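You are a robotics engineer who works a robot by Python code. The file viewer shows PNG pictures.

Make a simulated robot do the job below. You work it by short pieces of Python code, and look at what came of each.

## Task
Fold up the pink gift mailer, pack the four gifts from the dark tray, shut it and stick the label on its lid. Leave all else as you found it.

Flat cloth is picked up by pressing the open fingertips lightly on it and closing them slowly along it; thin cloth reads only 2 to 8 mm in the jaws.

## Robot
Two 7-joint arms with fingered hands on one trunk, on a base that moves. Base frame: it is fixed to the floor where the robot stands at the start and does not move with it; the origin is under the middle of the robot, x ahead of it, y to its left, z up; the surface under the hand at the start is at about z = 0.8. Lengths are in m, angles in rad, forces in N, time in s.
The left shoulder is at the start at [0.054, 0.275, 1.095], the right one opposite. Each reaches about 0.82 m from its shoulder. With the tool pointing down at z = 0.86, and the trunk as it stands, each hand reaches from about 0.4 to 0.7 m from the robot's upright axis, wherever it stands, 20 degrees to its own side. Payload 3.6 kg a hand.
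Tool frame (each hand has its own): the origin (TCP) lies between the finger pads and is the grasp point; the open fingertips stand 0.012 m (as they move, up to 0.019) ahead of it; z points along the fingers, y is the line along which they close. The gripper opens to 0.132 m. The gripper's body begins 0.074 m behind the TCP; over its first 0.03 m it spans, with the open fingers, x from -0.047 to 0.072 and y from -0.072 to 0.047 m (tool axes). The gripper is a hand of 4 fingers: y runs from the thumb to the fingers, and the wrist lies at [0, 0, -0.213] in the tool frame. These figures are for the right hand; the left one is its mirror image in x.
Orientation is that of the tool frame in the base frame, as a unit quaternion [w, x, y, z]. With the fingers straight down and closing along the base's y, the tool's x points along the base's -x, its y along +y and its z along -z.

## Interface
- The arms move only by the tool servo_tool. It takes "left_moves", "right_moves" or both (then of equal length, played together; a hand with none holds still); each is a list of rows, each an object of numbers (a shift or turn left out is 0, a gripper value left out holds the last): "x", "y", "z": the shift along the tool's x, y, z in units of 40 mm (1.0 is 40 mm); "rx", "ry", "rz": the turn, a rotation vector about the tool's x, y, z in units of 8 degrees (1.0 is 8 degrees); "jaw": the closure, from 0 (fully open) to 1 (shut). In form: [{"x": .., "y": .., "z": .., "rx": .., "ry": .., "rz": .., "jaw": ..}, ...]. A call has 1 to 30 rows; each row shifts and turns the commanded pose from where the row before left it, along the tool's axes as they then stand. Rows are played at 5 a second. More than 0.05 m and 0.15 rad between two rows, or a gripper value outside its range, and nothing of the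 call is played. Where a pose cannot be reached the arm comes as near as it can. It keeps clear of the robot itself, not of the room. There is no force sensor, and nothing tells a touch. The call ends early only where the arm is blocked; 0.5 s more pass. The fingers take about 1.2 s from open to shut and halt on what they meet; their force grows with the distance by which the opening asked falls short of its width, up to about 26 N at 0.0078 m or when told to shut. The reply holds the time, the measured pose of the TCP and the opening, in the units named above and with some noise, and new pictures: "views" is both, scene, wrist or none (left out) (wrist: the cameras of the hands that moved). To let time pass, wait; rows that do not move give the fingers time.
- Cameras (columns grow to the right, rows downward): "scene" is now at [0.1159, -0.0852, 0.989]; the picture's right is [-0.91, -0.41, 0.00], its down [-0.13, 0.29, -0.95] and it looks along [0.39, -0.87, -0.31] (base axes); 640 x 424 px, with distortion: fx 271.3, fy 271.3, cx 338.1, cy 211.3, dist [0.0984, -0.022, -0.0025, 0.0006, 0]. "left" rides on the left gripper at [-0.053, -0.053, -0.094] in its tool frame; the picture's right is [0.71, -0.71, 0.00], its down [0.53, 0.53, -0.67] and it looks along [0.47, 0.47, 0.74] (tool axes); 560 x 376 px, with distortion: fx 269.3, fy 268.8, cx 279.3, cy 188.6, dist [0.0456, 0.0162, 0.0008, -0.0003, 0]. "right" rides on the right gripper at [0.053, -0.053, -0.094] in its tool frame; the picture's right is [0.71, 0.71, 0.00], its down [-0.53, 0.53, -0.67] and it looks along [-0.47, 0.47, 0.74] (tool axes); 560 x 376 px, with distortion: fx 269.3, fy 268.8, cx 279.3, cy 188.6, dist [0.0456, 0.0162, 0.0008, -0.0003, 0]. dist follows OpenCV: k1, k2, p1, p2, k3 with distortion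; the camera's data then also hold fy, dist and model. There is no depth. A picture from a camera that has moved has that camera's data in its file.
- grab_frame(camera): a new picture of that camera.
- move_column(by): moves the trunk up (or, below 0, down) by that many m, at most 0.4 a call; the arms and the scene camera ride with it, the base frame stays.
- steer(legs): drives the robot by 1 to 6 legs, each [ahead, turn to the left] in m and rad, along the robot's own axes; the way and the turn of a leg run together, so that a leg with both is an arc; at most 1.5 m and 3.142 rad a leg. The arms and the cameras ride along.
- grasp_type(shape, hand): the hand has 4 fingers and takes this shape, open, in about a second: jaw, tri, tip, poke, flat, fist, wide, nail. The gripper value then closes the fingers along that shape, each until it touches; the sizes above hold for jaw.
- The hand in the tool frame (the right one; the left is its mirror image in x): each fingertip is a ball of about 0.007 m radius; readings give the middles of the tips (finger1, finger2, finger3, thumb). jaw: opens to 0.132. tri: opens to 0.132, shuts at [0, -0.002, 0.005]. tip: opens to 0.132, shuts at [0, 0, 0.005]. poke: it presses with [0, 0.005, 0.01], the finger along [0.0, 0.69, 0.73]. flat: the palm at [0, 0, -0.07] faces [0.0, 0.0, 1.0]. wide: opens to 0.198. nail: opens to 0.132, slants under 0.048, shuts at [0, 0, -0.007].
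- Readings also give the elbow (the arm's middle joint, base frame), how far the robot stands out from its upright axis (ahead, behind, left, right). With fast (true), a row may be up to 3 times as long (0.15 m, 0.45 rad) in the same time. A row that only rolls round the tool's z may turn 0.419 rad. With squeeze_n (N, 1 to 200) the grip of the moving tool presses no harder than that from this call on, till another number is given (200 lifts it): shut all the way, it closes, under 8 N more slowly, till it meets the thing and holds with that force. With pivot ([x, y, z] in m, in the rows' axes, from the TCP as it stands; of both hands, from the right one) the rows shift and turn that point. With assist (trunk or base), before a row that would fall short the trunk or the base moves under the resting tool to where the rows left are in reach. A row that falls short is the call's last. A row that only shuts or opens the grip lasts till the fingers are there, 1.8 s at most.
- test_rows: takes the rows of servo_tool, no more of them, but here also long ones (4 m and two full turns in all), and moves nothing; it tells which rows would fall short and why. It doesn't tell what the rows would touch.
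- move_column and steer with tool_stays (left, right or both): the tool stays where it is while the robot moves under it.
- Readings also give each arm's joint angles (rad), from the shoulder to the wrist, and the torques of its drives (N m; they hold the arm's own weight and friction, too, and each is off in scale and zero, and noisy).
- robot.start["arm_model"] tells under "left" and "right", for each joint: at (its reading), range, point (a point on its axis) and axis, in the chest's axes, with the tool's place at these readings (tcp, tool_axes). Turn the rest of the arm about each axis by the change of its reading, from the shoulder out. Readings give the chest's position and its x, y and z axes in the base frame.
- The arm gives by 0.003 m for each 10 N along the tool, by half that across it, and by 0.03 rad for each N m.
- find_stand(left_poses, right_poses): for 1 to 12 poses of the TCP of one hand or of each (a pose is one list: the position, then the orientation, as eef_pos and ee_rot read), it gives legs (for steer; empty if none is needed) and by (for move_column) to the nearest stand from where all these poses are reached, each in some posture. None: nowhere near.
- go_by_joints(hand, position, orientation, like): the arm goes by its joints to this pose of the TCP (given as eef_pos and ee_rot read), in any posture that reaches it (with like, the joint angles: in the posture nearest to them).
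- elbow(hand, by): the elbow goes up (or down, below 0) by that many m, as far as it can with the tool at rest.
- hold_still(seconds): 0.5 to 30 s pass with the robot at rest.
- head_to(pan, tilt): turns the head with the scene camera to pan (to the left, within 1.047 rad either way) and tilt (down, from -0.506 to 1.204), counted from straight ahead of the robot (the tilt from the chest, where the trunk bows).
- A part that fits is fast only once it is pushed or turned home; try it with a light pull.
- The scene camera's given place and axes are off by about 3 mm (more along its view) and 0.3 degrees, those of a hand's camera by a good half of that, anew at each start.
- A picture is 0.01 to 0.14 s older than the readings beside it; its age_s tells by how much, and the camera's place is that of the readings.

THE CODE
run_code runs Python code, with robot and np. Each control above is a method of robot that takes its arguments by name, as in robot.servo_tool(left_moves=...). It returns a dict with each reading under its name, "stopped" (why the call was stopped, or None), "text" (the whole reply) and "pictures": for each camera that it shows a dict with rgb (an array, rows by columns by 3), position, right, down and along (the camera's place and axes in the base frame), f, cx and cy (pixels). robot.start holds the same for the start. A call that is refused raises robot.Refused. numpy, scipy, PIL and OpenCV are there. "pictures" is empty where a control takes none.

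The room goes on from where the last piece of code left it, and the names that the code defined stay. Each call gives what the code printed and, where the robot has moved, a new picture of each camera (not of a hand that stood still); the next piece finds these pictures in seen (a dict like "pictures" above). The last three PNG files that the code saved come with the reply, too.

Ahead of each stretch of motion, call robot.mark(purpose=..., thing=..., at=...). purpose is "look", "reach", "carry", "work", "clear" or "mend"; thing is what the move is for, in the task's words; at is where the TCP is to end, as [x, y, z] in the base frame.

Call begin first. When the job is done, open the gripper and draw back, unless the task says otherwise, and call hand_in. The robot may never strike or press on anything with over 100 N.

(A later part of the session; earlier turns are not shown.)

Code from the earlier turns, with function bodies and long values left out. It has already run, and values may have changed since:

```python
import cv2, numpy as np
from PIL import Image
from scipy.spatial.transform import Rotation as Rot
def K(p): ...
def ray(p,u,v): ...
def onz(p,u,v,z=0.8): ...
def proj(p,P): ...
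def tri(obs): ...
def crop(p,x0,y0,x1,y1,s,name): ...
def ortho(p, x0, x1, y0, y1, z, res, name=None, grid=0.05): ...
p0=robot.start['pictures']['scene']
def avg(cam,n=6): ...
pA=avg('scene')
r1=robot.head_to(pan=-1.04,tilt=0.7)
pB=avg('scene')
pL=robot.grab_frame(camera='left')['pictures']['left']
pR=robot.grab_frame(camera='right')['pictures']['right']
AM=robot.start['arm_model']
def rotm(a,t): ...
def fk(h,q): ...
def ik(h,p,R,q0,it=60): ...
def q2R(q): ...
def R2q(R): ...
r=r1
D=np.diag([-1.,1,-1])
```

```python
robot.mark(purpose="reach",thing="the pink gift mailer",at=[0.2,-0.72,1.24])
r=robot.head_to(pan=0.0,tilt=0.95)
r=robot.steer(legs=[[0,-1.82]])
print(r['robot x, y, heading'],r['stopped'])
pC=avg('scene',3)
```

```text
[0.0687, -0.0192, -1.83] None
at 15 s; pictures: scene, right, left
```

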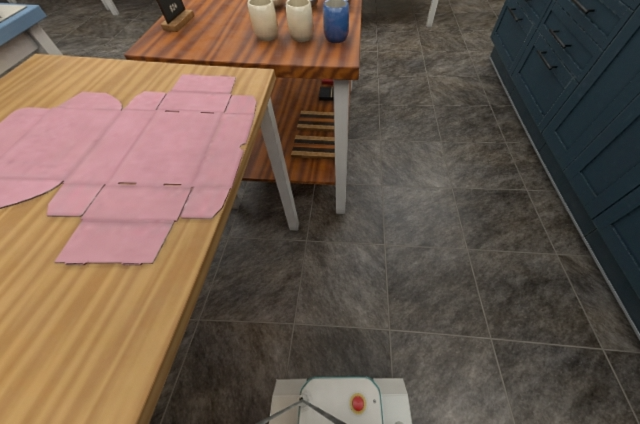

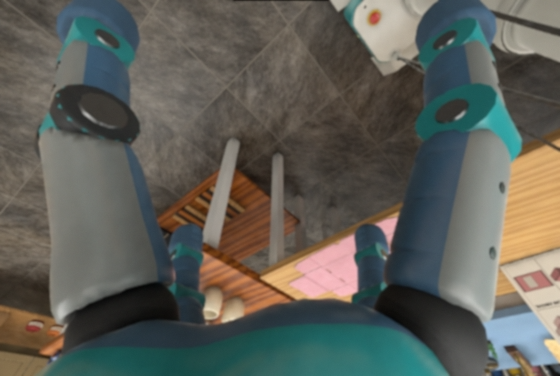

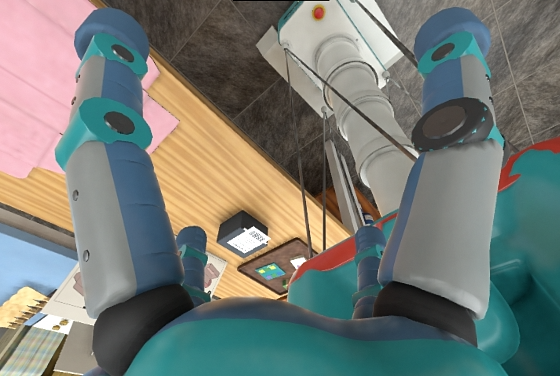

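```python
ortho(pC,0,0.8,-1.2,-0.3,0.8,0.001,'o.png',0.1);
ortho(pC,-1.0,0.6,-1.6,0.0,0.0,0.002,'b.png',0.2);
```

```text
at 15 s; pictures: o.png, b.png
```

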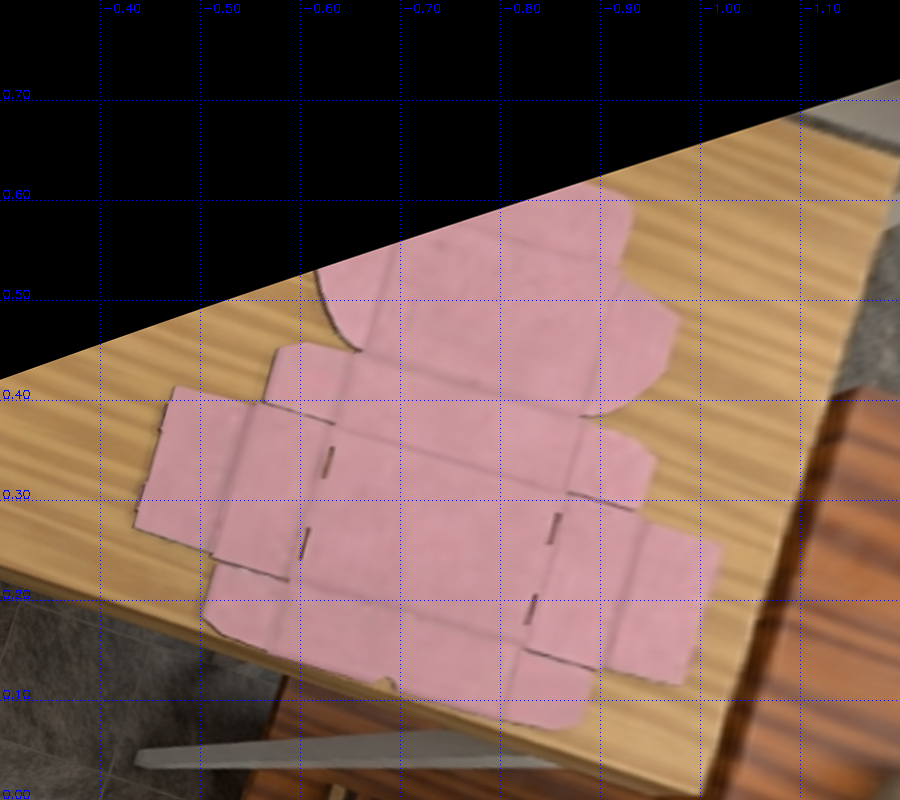

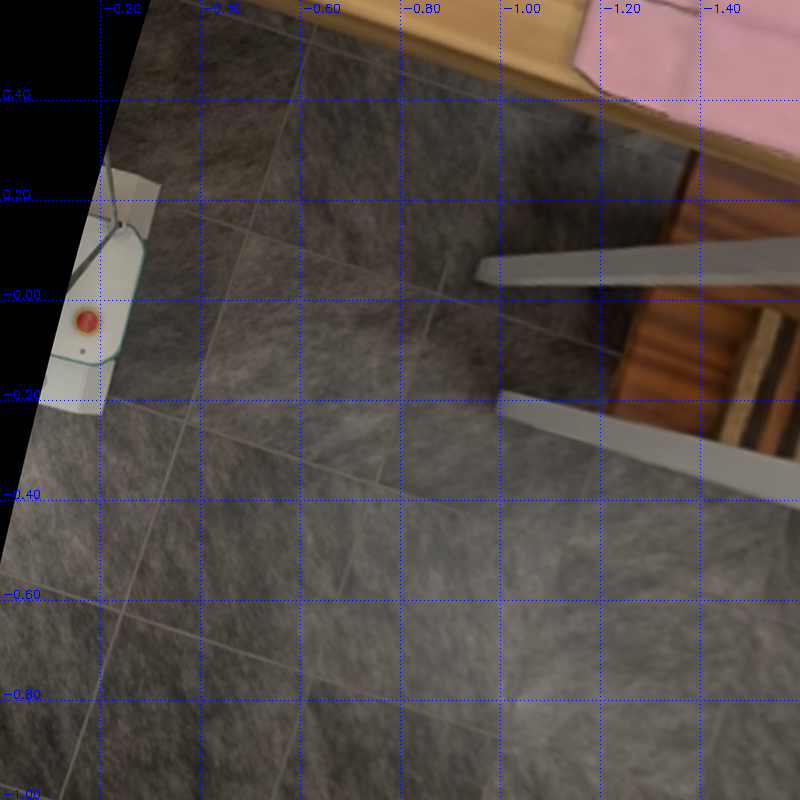

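```python
r=robot.steer(legs=[[0.6,0],[0,1.546]])
print(r['robot x, y, heading'],r['stopped'])
pD=avg('scene',4)
crop(pD,0,0,640,424,2,'a.png')
```

```text
[-0.111, -0.6611, -0.405] stopped in leg 2: the robot was blocked; the commanded pose is now the measured one
at 23 s; pictures: scene, right, left, a.png
```

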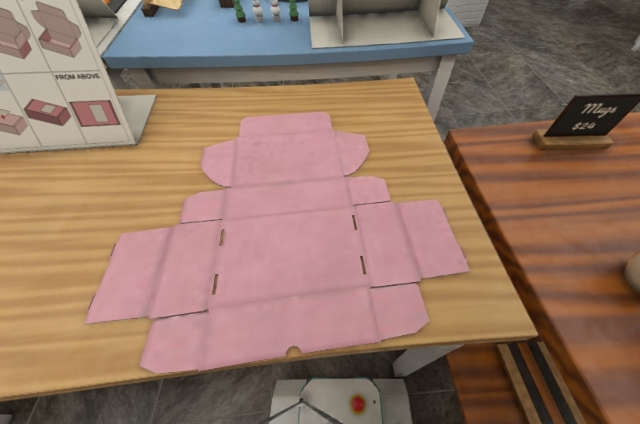

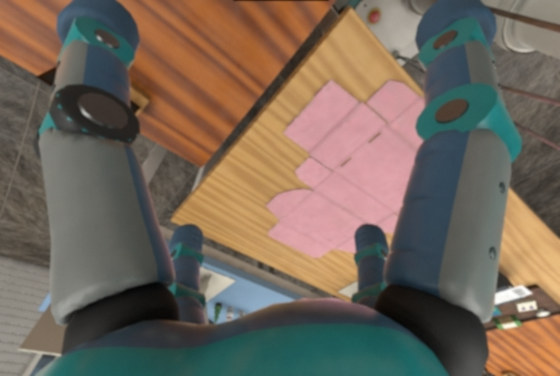

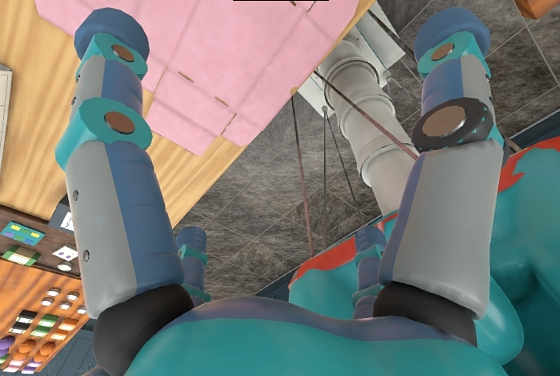

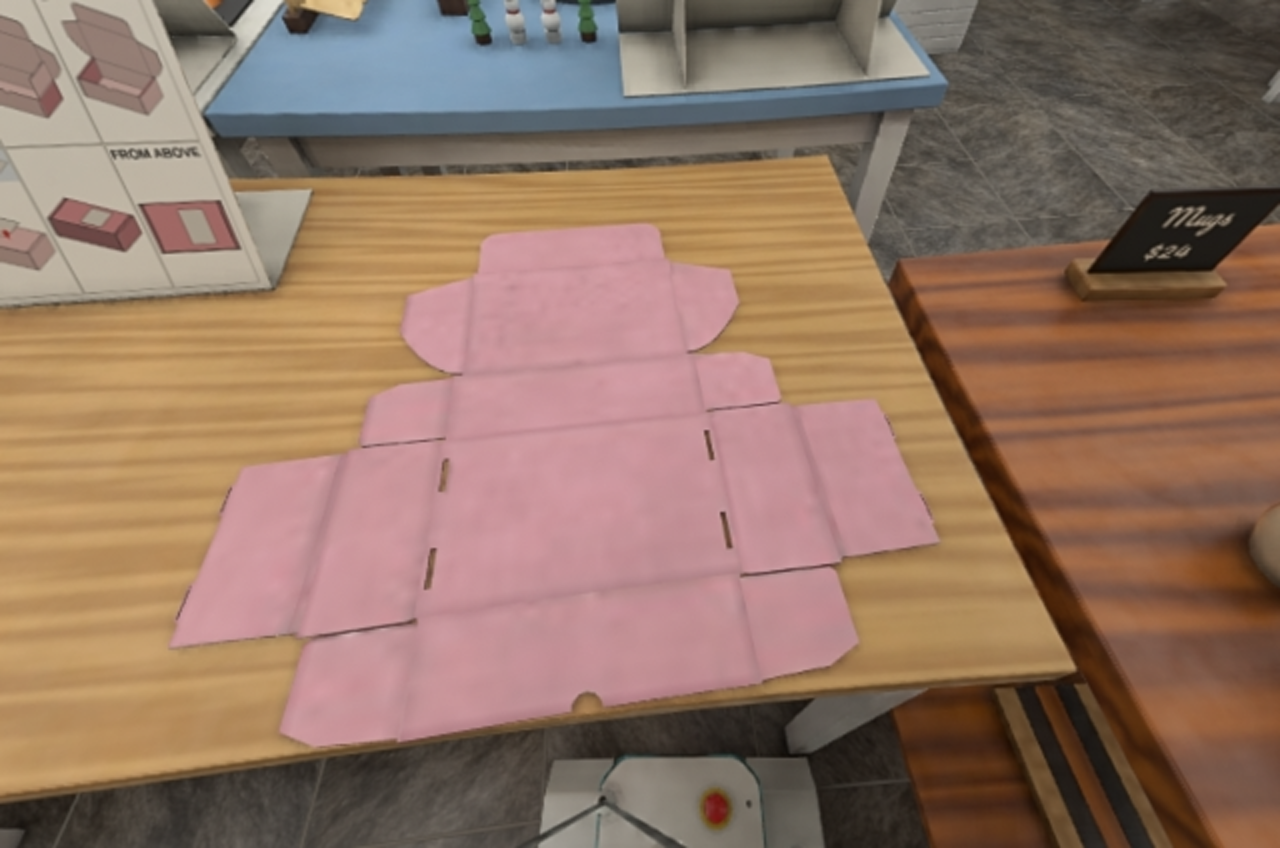

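```python
TH=np.radians(-16.3);O=np.array([0.266,-0.729,0.8])
def Rz(a): return rotm([0,0,1],a)
RB=Rz(TH)
def inB(p):
    q=dict(p);q['position']=RB.T@(np.array(p['position'])-O)
    for k in ['right','down','along']:q[k]=RB.T@np.array(p[k])
    return q
ortho(inB(pD),-0.2,0.44,-0.33,0.33,0.002,0.0005,'o.png',0.05);
```

```text
at 23 s; pictures: o.png
```

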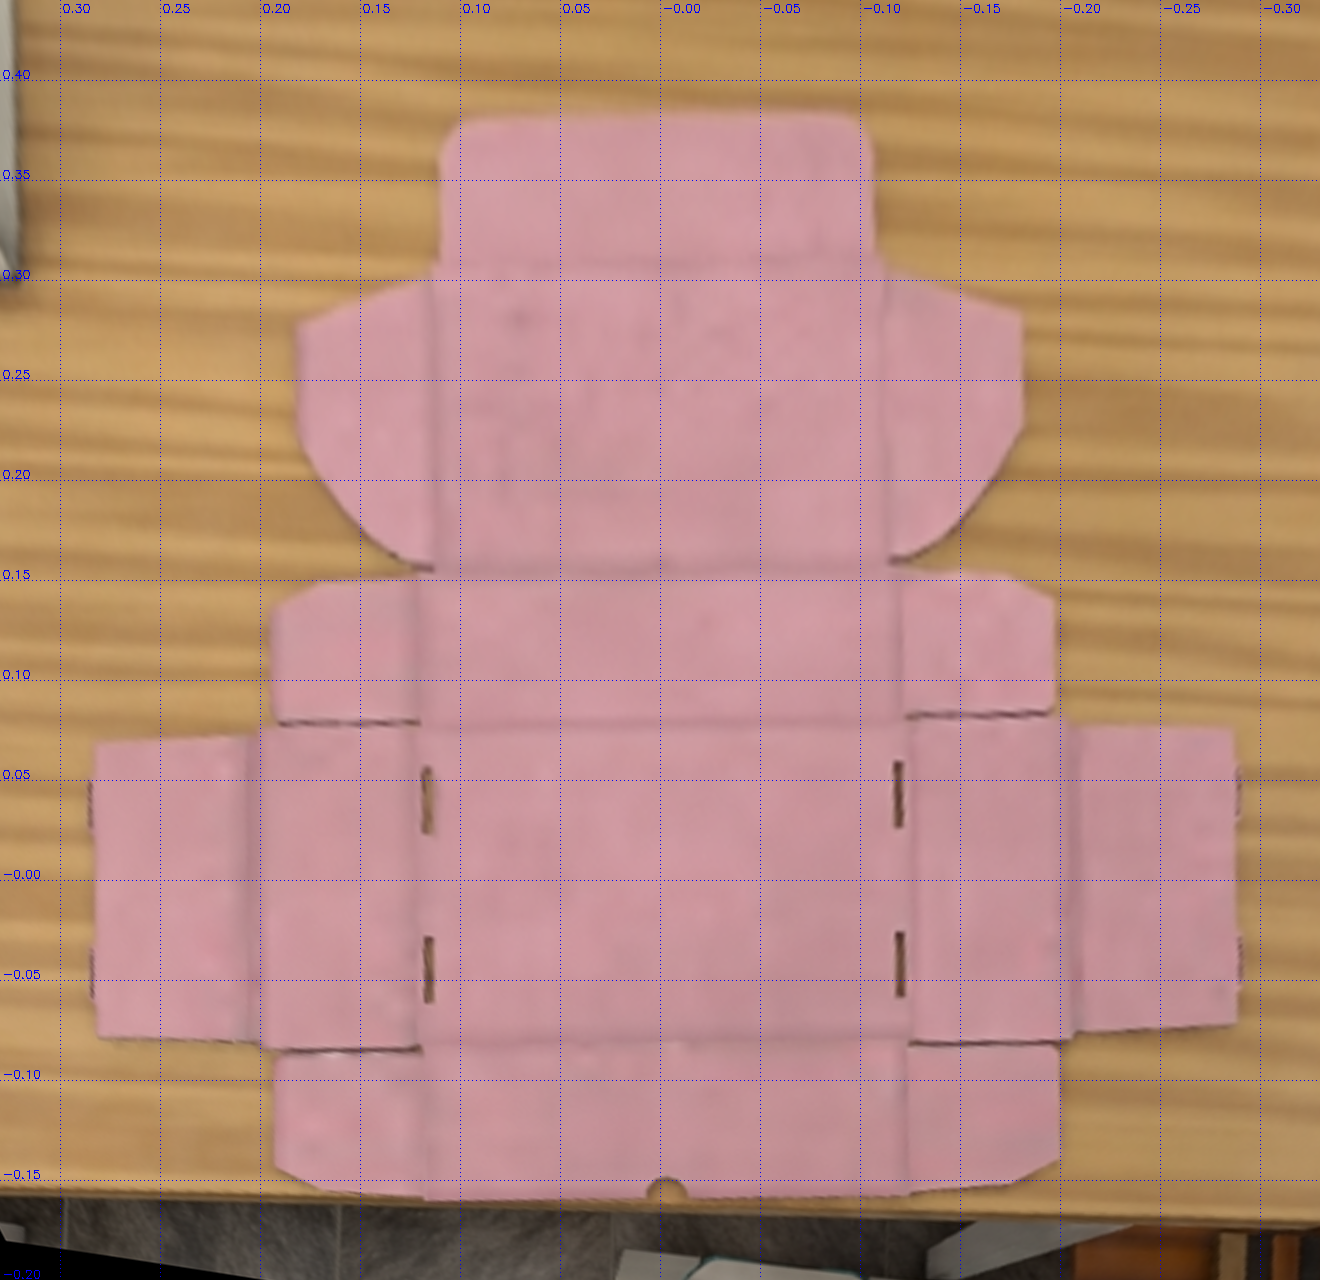

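```python
O=O+RB@np.array([-0.001,-0.0015,0]);TH=TH+np.radians(0.65);RB=Rz(TH)
robot.mark(purpose="reach",thing="the pink gift mailer",at=[0.2,-0.72,1.12])
r=robot.steer(legs=[[-0.045,0.125]])
print(r['robot x, y, heading'],r['stopped'])
r=robot.move_column(by=-0.12)
print(r['text'])
pE=avg('scene',4)
x,y,hd=r['robot x, y, heading'];print(RB.T@(np.array([x,y,0.8])-O),hd-TH)
```

```text
[-0.1488, -0.6487, -0.279] None
time: 26.8
left_eef_pos: [0.1828, -0.769, 1.1717]
left_ee_rot: [0.0, 0.137, 0.991, 0.001]
left_finger_gap: 0.1316
left_shape: jaw
left_fingertips: [[-0.0723, -0.0006, 0.0054], [-0.0007, 0.073, 0.0049], [0.074, -0.0007, 0.005], [-0.001, -0.0727, 0.0054]]
left_joint angles: [1.789, 0.408, -1.126, 1.646, -1.325, 1.71, 0.072]
left_joint torques: [12.09, 5.96, 5.15, -1.73, -0.05, -0.12, -0.05]
left_elbow: [0.2525, -0.4916, 1.3385]
right_eef_pos: [0.0606, -1.0825, 1.1142]
right_ee_rot: [-0.001, 0.137, 0.991, -0.001]
right_finger_gap: 0.1321
right_shape: jaw
right_fingertips: [[0.0717, -0.0002, 0.0055], [-0.0002, 0.0717, 0.004], [-0.0724, -0.0005, 0.0048], [-0.0004, -0.073, 0.0049]]
right_joint angles: [0.803, 1.555, -0.475, 2.272, -1.332, 1.733, 2.527]
right_joint torques: [6.82, 7.26, 4.48, -1.3, 0.03, -0.1, -0.05]
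right_elbow: [-0.1765, -1.2398, 1.2749]
trunk travel left (down, up): [-0.512, 0.164]
robot x, y, heading: [-0.1488, -0.6487, -0.279]
stands out: [0.435, 0.261, 0.347, 0.643]
chest position: [-0.1471, -0.6459, 1.2372]
chest axes: [[0.9621, -0.2726, -0.0084], [0.2726, 0.9621, 0.0], [0.0081, -0.0023, 1.0]]
head pan, tilt: [0.0, 0.948]
[-0.4201 -0.0331  0.    ] -0.00585597206288746
at 27 s; pictures: scene, right, left
```

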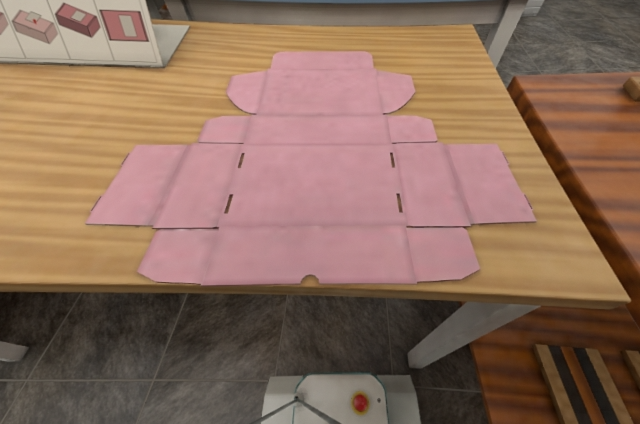

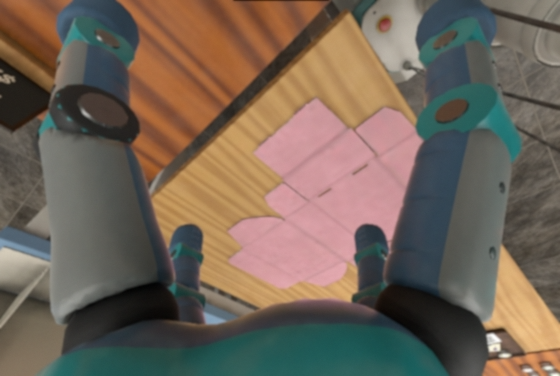

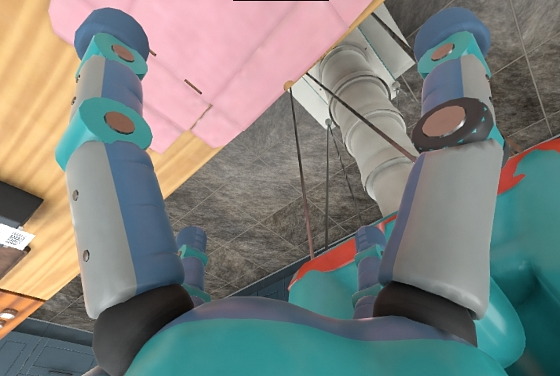

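```python
g=robot.grab_frame(camera='scene');print(g.keys())
from scipy.optimize import least_squares
def og(p,z,box=(-0.17,0.17,-0.3,0.3),res=0.001):
    im=ortho(inB(p),*box,z,res,None,0).astype(np.float32)
    g=im[...,2]/(im.sum(2)+1)*300+0.3*im.mean(2)
    return g-cv2.GaussianBlur(g,(0,0),8)
views={'p0':p0,'pB':pB,'pC':pC,'pD':pD,'pE':pE}
ref=og(pE,0.002)
for n in ['pB','pC','pD']:
    a=og(views[n],0.002)
    for sl,nm in [((slice(60,280),slice(0,220)),'L'),((slice(60,280),slice(380,600)),'R')]:
        s,resp=cv2.phaseCorrelate(ref[sl].copy(),a[sl].copy(),cv2.createHanningWindow((220,220),cv2.CV_32F))
        print(n,nm,'dX,dY mm',np.round([-s[1],-s[0]],1),round(resp,2),inB(views[n])['position'])
print(inB(pE)['position'])
ortho(inB(pE),-0.2,0.44,-0.33,0.33,0.002,0.0005,'o.png',0.05);
```

```text
dict_keys(['stopped', 'text', 'taken', 'pictures'])
pB L dX,dY mm [3.2 0.9] 0.68 [-0.3174  0.5933  0.4406]
pB R dX,dY mm [ 3.1 -0.1] 0.33 [-0.3174  0.5933  0.4406]
pC L dX,dY mm [-0.8  1.9] 0.8 [-0.3764  0.4846  0.4214]
pC R dX,dY mm [-5.7  2.7] 0.73 [-0.3764  0.4846  0.4214]
pD L dX,dY mm [-0.5 -1.4] 0.98 [-0.2265 -0.0525  0.4209]
pD R dX,dY mm [-1.8 -1.1] 1.01 [-0.2265 -0.0525  0.4209]
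[-0.2724 -0.0318  0.3034]
at 27 s; pictures: o.png
```

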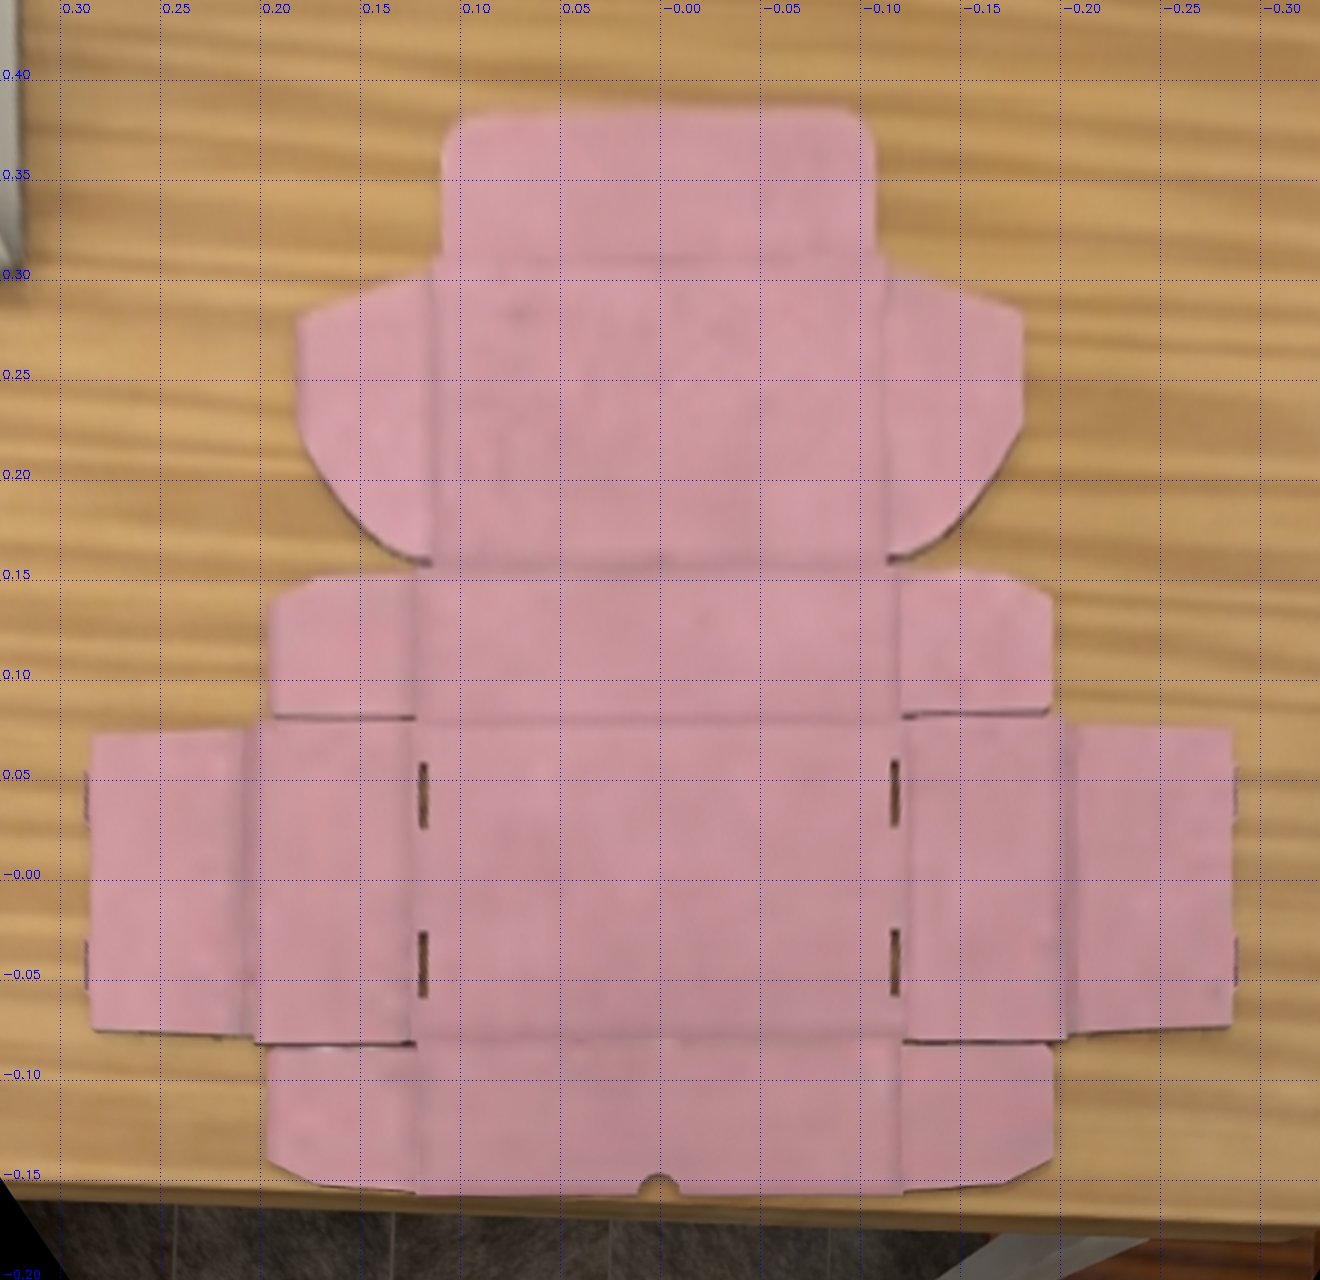

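```python
from scipy.spatial.transform import Slerp
LAST=dict(r);CMD={};JAW={'left':0.,'right':0.}
def meas(h,r=None):
    r=r or LAST
    return RB.T@(np.array(r[h+'_eef_pos'])-O),RB.T@q2R(r[h+'_ee_rot'])
def sync(*hs):
    for h in hs or ('left','right'): CMD[h]=meas(h)
sync()
def ori(az,tilt=0,roll=0):
    # wrist leans by tilt toward azimuth az (deg, frame B); with roll 0 tool y (finger2) lies on that, the lower, side
    a=np.array([np.cos(np.radians(az)),np.sin(np.radians(az)),0]);t=np.radians(tilt);Z=np.array([0,0,1.])
    z=-(np.sin(t)*a+np.cos(t)*Z);y=np.cos(t)*a-np.sin(t)*Z
    return np.stack([np.cross(y,z),y,z],1)@rotm([0,0,1],np.radians(roll))
def W(p=None,R=None,j=None,n=None,v=0.035): return dict(p=p,R=R,j=j,n=n,v=v)
def path(h,wps,start=None):
    p,R=CMD[h];j=JAW[h]
    if start: p,R,j=start
    out=[]
    for w in wps:
        p1=p if w['p'] is None else np.array(w['p'],float);R1=R if w['R'] is None else w['R'];j1=j if w['j'] is None else w['j']
        rv=Rot.from_matrix(R.T@R1).as_rotvec()
        n=max(w['n'] or 1,int(np.ceil(np.linalg.norm(p1-p)/w['v']-1e-9)),int(np.ceil(np.linalg.norm(rv)/0.14)))
        for i in range(1,n+1):
            s=i/n;out.append((p+(p1-p)*s,R@Rot.from_rotvec(rv*s).as_matrix(),j+(j1-j)*s))
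        p,R,j=p1,R1,j1
    return out
def torows(h,P):
    p,R=CMD[h];rows=[]
    for p1,R1,j in P:
        d=R.T@(p1-p)/0.04;w=np.degrees(Rot.from_matrix(R.T@R1).as_rotvec())/8
        rows.append(dict(x=float(d[0]),y=float(d[1]),z=float(d[2]),rx=float(w[0]),ry=float(w[1]),rz=float(w[2]),jaw=float(np.clip(j,0,1))));p,R=p1,R1
    return rows
def both(L,Rr):
    PP={}
    if L: PP['left']=path('left',L) if isinstance(L[0],dict) else list(L)
    if Rr: PP['right']=path('right',Rr) if isinstance(Rr[0],dict) else list(Rr)
    n=max(len(v) for v in PP.values())
    for h in PP: PP[h]+= [PP[h][-1]]*(n-len(PP[h]))
    return PP,n
def test(L=None,R=None):
    PP,n=both(L,R);idx=sorted(set(np.linspace(0,n-1,min(n,30)).round().astype(int)))
    t=robot.test_rows(**{h+'_moves':torows(h,[PP[h][i] for i in idx]) for h in PP});print(n,'rows:',t['text'])
def state(hs=('left','right')):
    for h in hs:
        p,R=meas(h);pc,Rc=CMD[h]
        print(h,'p',p,'err mm',np.round((p-pc)*1000,1),'rot err deg',np.round(np.degrees(Rot.from_matrix(R@Rc.T).as_rotvec()),1),'gap',LAST[h+'_finger_gap'],LAST[h+'_shape'])
        print('   q',LAST[h+'_joint angles'],'tau',LAST[h+'_joint torques'],'elbow',RB.T@(np.array(LAST[h+'_elbow'])-O))
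def tips(h):
    p,R=meas(h);return p+np.array(LAST[h+'_fingertips'])@R.T
def go(L=None,R=None,quiet=False,**kw):
    global LAST
    PP,n=both(L,R);k=int(np.ceil(n/30));m=int(np.ceil(n/k))
    for i in range(0,n,m):
        r=robot.servo_tool(**{h+'_moves':torows(h,PP[h][i:i+m]) for h in PP},**kw);LAST=dict(r)
        for h in PP:
            e=PP[h][i:i+m][-1];CMD[h]=(e[0],e[1]);JAW[h]=e[2]
        if r['stopped']:
            print('STOPPED',r['stopped']);state(PP.keys());sync(*PP.keys());return False
    extra=[l for l in r['text'].split('\n') if not l.startswith(('time','left_','right_','trunk t','robot x','stands','chest','head'))]
    if extra: print(extra)
    if not quiet: state(PP.keys())
    return True
def shape(h,s):
    global LAST
    LAST=dict(robot.grasp_type(shape=s,hand=h));JAW[h]=0.;print(h,s,LAST['stopped'],LAST[h+'_fingertips'])
def mark(purpose,thing,at): robot.mark(purpose=purpose,thing=thing,at=[float(x) for x in O+RB@np.array(at,float)])
def cam(c='scene',n=3): return inB(avg(c,n))
state()
test(L=[W([0.0,0.17,0.06],ori(90,0,45))],R=[W([-0.17,-0.08,0.08],ori(180,10))])
```

```text
left p [-0.0683 -0.0595  0.3717] err mm [0. 0. 0.] rot err deg [0. 0. 0.] gap 0.1316 jaw
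   q [1.789, 0.408, -1.126, 1.646, -1.325, 1.71, 0.072] tau [12.09, 5.96, 5.15, -1.73, -0.05, -0.12, -0.05] elbow [-0.076   0.2264  0.5385]
right p [-0.1014 -0.3943  0.3142] err mm [0. 0. 0.] rot err deg [0. 0. 0.] gap 0.1321 jaw
   q [0.803, 1.555, -0.475, 2.272, -1.332, 1.733, 2.527] tau [6.82, 7.26, 4.48, -1.3, 0.03, -0.1, -0.05] elbow [-0.2873 -0.6097  0.4749]
12 rows: every row is in reach
left fingertips at the last pose, as now bent (base frame): [[0.346, -0.63, 0.855], [0.374, -0.531, 0.854], [0.275, -0.503, 0.855], [0.247, -0.602, 0.855]]
right fingertips at the last pose, as now bent (base frame): [[0.06, -0.83, 0.877], [0.011, -0.742, 0.865], [0.099, -0.692, 0.878], [0.149, -0.78, 0.89]]
at 27 s; pictures: scene
```

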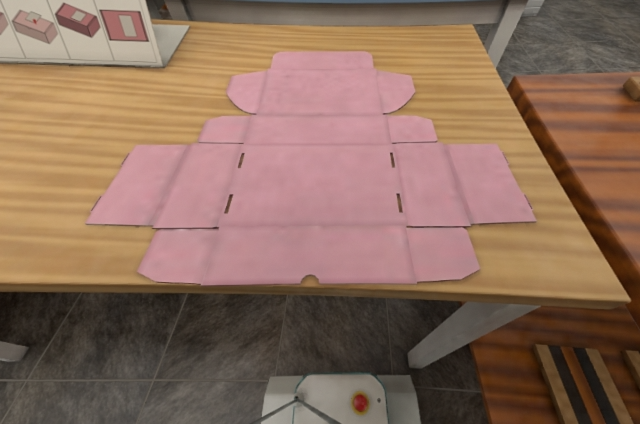

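```python
mark('reach','the pink gift mailer: its base and front wall',[-0.165,-0.08,0.04])
shape('right','nail')
go(L=[W([0.025,0.085,0.03],ori(90,0,-45),0.5,n=15)],R=[W([-0.155,-0.08,0.04],ori(180,0),0.7,n=15)])
print(LAST['right_fingertips'],LAST['left_fingertips'])
s=cam();crop(s,300,130,500,330,5,'a.png')
```

```text
right nail None [[0.0949, -0.0002, -0.0083], [-0.0002, 0.0717, 0.004], [-0.0945, -0.0003, -0.0083], [-0.0004, -0.073, 0.0049]]
["left joints allow a turn about the tool's z of: [3.491, -3.142]", "right joints allow a turn about the tool's z of: [1.745, -5.236]"]
left p [0.0249 0.0866 0.0287] err mm [-0.1  1.6 -1.3] rot err deg [-0.1 -0.1 -0.2] gap 0.066 jaw
   q [1.176, 0.552, -1.501, 1.492, -1.857, 1.222, 0.438] tau [14.14, 5.24, 5.05, 0.15, -0.04, 0.06, 0.02] elbow [-0.0956  0.3262  0.348 ]
right p [-0.1557 -0.0783  0.0424] err mm [-0.7  1.7  2.4] rot err deg [0.1 0.1 0.1] gap 0.0394 nail
   q [0.96, 0.396, -1.429, 1.991, -2.18, 1.567, 1.756] tau [11.1, 1.29, 4.82, 2.11, 0.14, 0.02, -0.02] elbow [-0.1255 -0.3639  0.2736]
[[0.0943, -0.0005, -0.0077], [0.0001, 0.0265, -0.0074], [-0.0939, 0.0002, -0.0084], [0.0002, -0.0272, -0.0068]] [[-0.0403, -0.0006, 0.0046], [0.0001, 0.0402, 0.0054], [0.0398, 0.0, 0.0043], [0.0001, -0.0398, 0.0052]]
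at 32 s; pictures: scene, right, left, a.png
```

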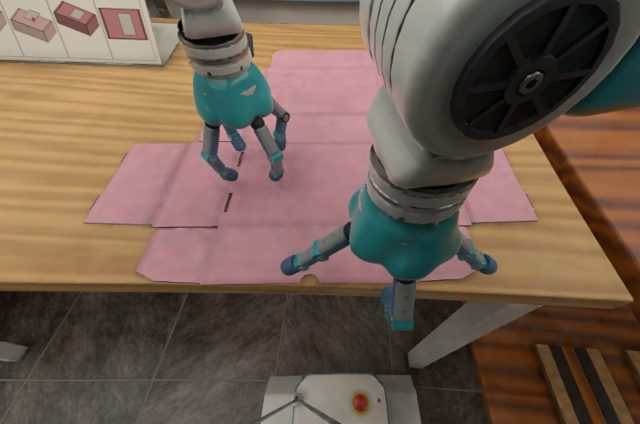

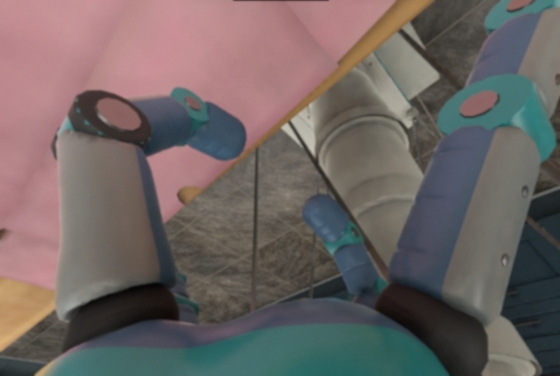

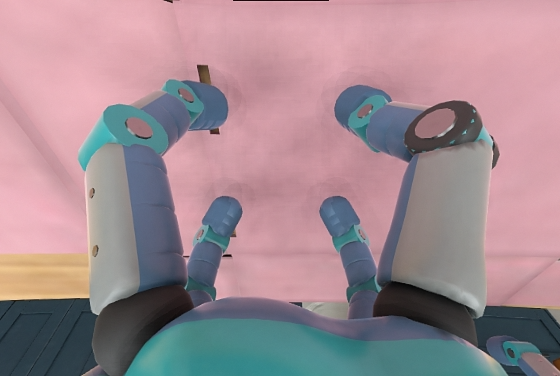

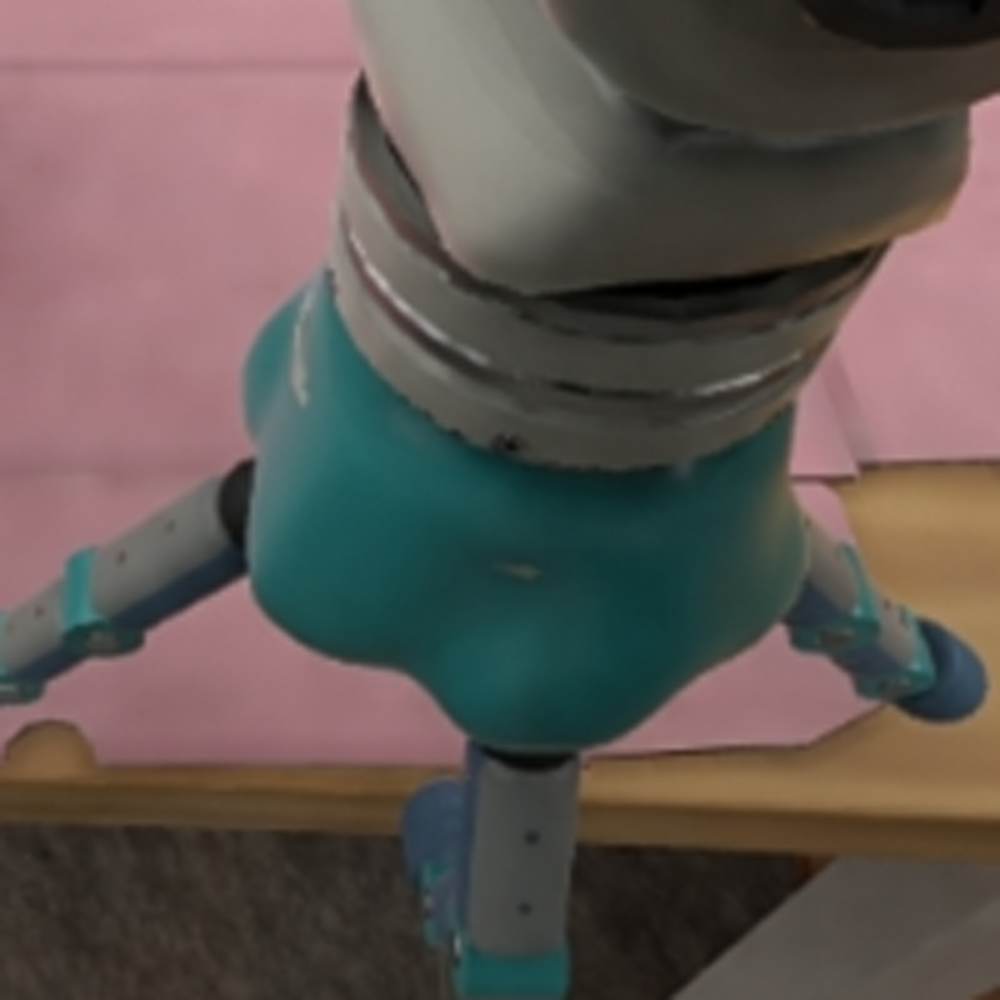

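```python
c=cam('right',6)
im=cv2.resize(c['rgb'][70:290,150:400],None,fx=5,fy=5,interpolation=cv2.INTER_CUBIC)
for t in tips('right'):
    u=proj(c,t)[0];d=(t-c['position'])@c['along'];print(u,d)
    cv2.circle(im,(int((u[0]-150+.5)*5),int((u[1]-70+.5)*5)),int(5*0.007/d*269),(255,255,0),1)
Image.fromarray(im).save('a.png')
c2=cam('left',4)
im=cv2.resize(c2['rgb'][50:290,130:430],None,fx=4,fy=4,interpolation=cv2.INTER_CUBIC)
for t in tips('left'):
    u=proj(c2,t)[0];d=(t-c2['position'])@c2['along'];print(u,d)
    cv2.circle(im,(int((u[0]-130+.5)*4),int((u[1]-50+.5)*4)),int(4*0.007/d*269),(255,255,0),1)
Image.fromarray(im).save('b.png')
a=ortho(c,-0.2,0.1,-0.2,0.2,0.002,0.0005,None,0.05);b=ortho(c2,-0.2,0.1,-0.2,0.2,0.002,0.0005,None,0.05)
Image.fromarray(np.vstack([a,b])).save('c.png')
```

```text
[564.097  -26.3794] 0.06951138358232255
[320.6079 216.1602] 0.12695002797751603
[166.0161 273.7268] 0.1581788524291097
[230.3827 147.1098] 0.10201367697721792
[205.0236 106.9527] 0.10402340051449782
[224.8847 209.1597] 0.14289834278627603
[331.9386 210.0363] 0.14199318441292555
[351.0031 108.3228] 0.1051863252634856
at 32 s; pictures: a.png, b.png, c.png
```

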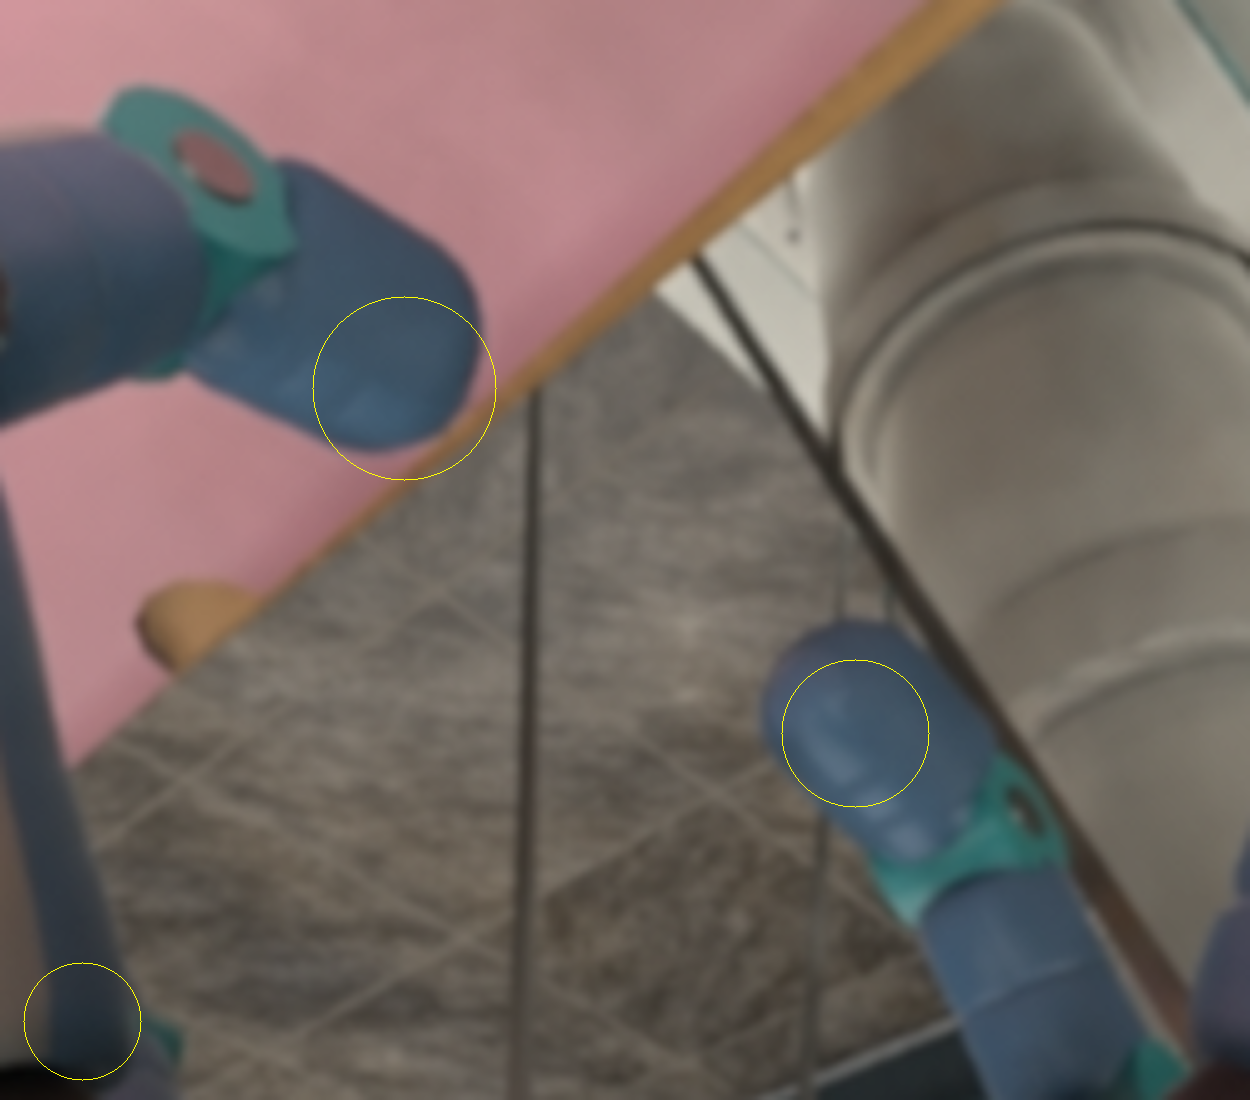

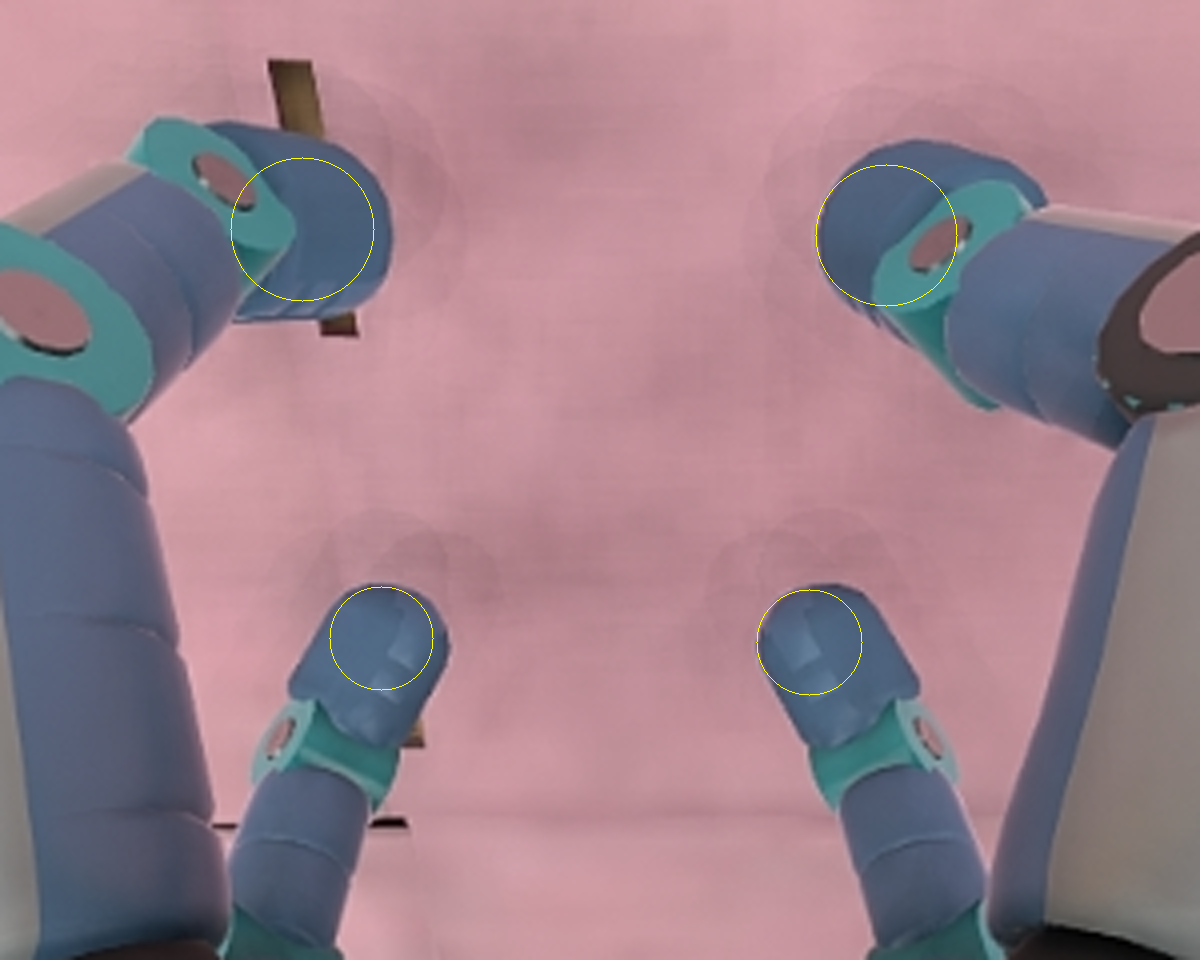

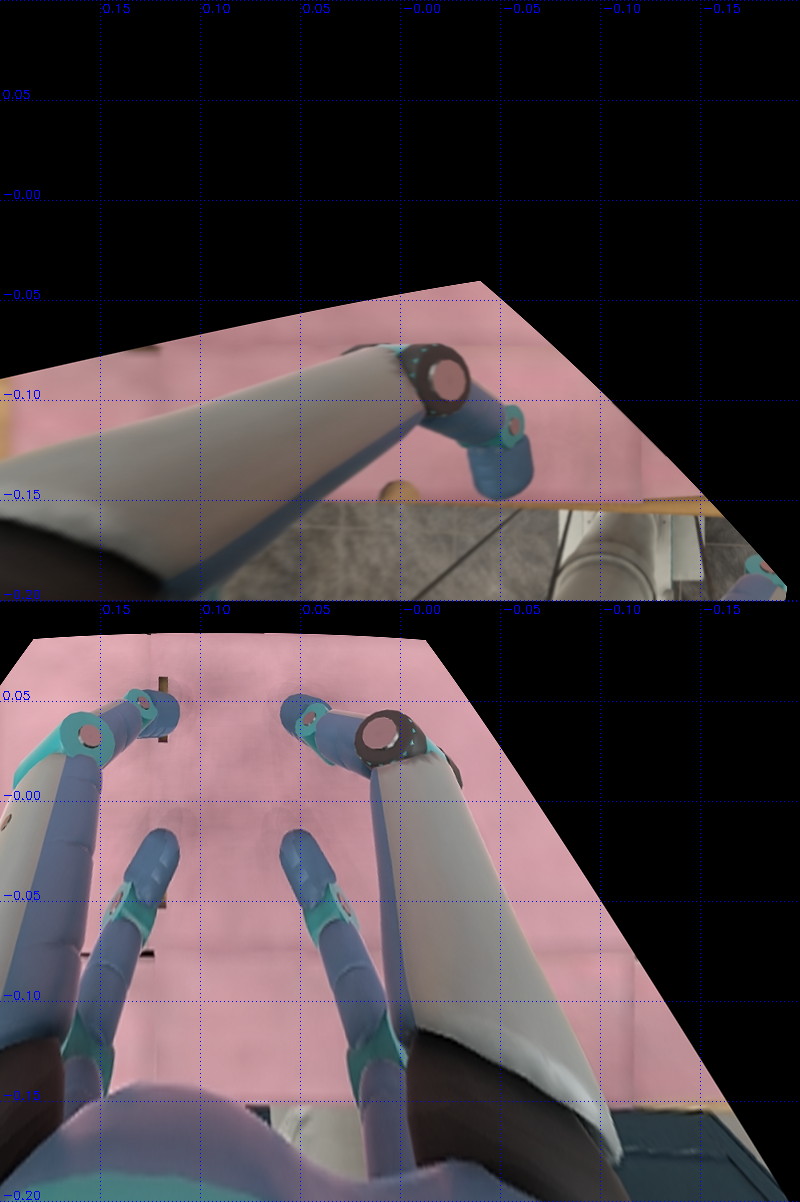

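```python
shape('right','poke')
sync('left')
mark('work','the pink gift mailer: draw its front wall over the table edge',[0.005,0.085,0.0125])
go(L=[W([0.025,0.085,0.018],n=2),W([0.025,0.085,0.0125],n=2),W(n=1)])
print(tips('left'))
```

```text
right poke None [[0.0173, -0.0002, -0.026], [0.0003, 0.0173, -0.0245], [-0.0185, -0.0007, -0.0265], [-0.0002, 0.0034, 0.0029]]
["left joints allow a turn about the tool's z of: [3.491, -3.142]"]
left p [0.0258 0.083  0.0165] err mm [ 0.8 -2.   4. ] rot err deg [-0.1  0.1 -0. ] gap 0.0663 jaw
   q [1.161, 0.527, -1.51, 1.452, -1.869, 1.204, 0.424] tau [11.55, 3.99, 3.72, 0.29, 0.09, -0.19, -0.06] elbow [-0.0958  0.3219  0.3401]
[[ 0.0548  0.111   0.0118]
 [-0.0026  0.1114  0.011 ]
 [-0.0024  0.0549  0.0123]
 [ 0.0538  0.0547  0.0114]]
at 35 s; pictures: scene, right, left
```

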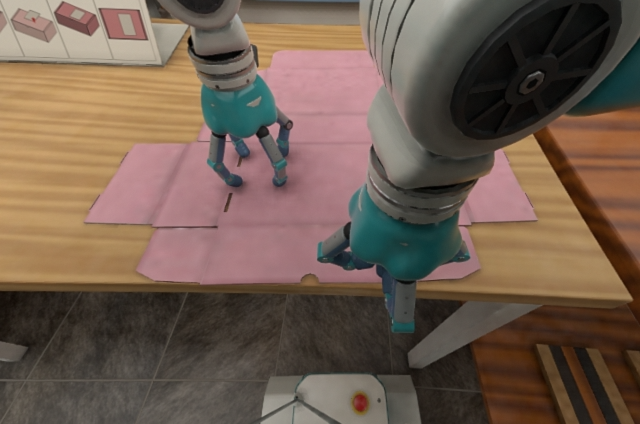

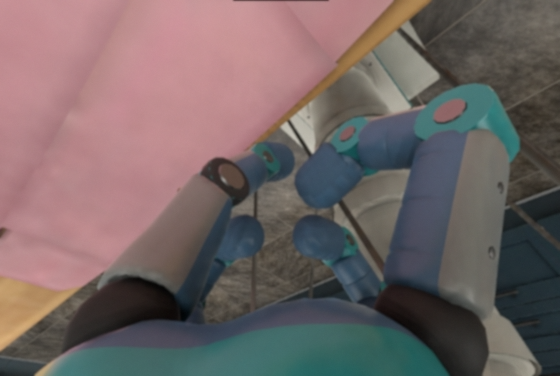

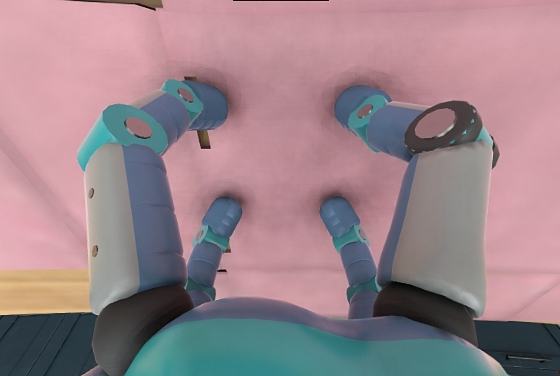

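```python
def readings(n=4):
    global LAST
    rs=[robot.hold_still(seconds=0.5) for i in range(n)];L=dict(rs[-1])
    for k in L:
        if k.startswith(('left_','right_','chest')) and not isinstance(L[k],str):
            v=np.array([x[k] for x in rs],float)
            if k.endswith('ee_rot'): v=v*np.sign(v@v[0])[:,None]
            L[k]=np.round(v.mean(0),4).tolist()
    LAST=L
def overlay(c,box,s,name,pts=(),segs=(),rad=0.007):
    x0,y0,x1,y1=box
    im=cv2.resize(np.ascontiguousarray(c['rgb'][y0:y1,x0:x1]),None,fx=s,fy=s,interpolation=cv2.INTER_CUBIC)
    f=lambda u:(int((u[0]-x0+.5)*s),int((u[1]-y0+.5)*s))
    for t in pts:
        u=proj(c,t)[0];d=(np.array(t)-c['position'])@c['along']
        if u[0]>-5e3: cv2.circle(im,f(u),max(1,int(s*rad/d*c['f'])),(255,255,0),1)
    for a,b in segs:
        U=proj(c,np.linspace(a,b,12))
        for i in range(11):
            if U[i,0]>-5e3 and U[i+1,0]>-5e3: cv2.line(im,f(U[i]),f(U[i+1]),(0,255,0),1)
    if name: Image.fromarray(im).save(name)
    return im
readings(3);state()
s1=cam('scene',8);l1=cam('left',6);r1c=cam('right',6)
overlay(s1,(190,110,320,230),8,'a.png',tips('left'))
overlay(s1,(300,220,440,340),7,'b.png',tips('right'))
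overlay(r1c,(190,110,400,290),5,'c.png',tips('right'));print(tips('left'),tips('right'))
```

```text
left p [0.0258 0.083  0.0165] err mm [ 0.8 -2.   4. ] rot err deg [-0.1  0.1 -0. ] gap 0.0663 jaw
   q [1.161, 0.525, -1.51, 1.452, -1.868, 1.206, 0.424] tau [11.8267, 3.94, 3.5333, -0.13, -0.0067, -0.26, -0.0567] elbow [-0.0958  0.3219  0.3401]
right p [-0.1568 -0.0771  0.044 ] err mm [-1.8  2.9  4. ] rot err deg [0.1 0.1 0.1] gap 0.0 poke
   q [0.962, 0.396, -1.429, 1.993, -2.18, 1.569, 1.758] tau [10.6967, 1.2233, 4.74, 2.0933, 0.11, 0.0, -0.05] elbow [-0.1255 -0.3639  0.2736]
[[ 0.0548  0.111   0.0118]
 [-0.0026  0.1114  0.011 ]
 [-0.0024  0.0549  0.0123]
 [ 0.0538  0.0547  0.0114]] [[-0.1564 -0.0954  0.0711]
 [-0.1762 -0.0769  0.0707]
 [-0.1562 -0.0582  0.071 ]
 [-0.1583 -0.0771  0.0391]]
at 36 s; pictures: scene, a.png, b.png, c.png
```

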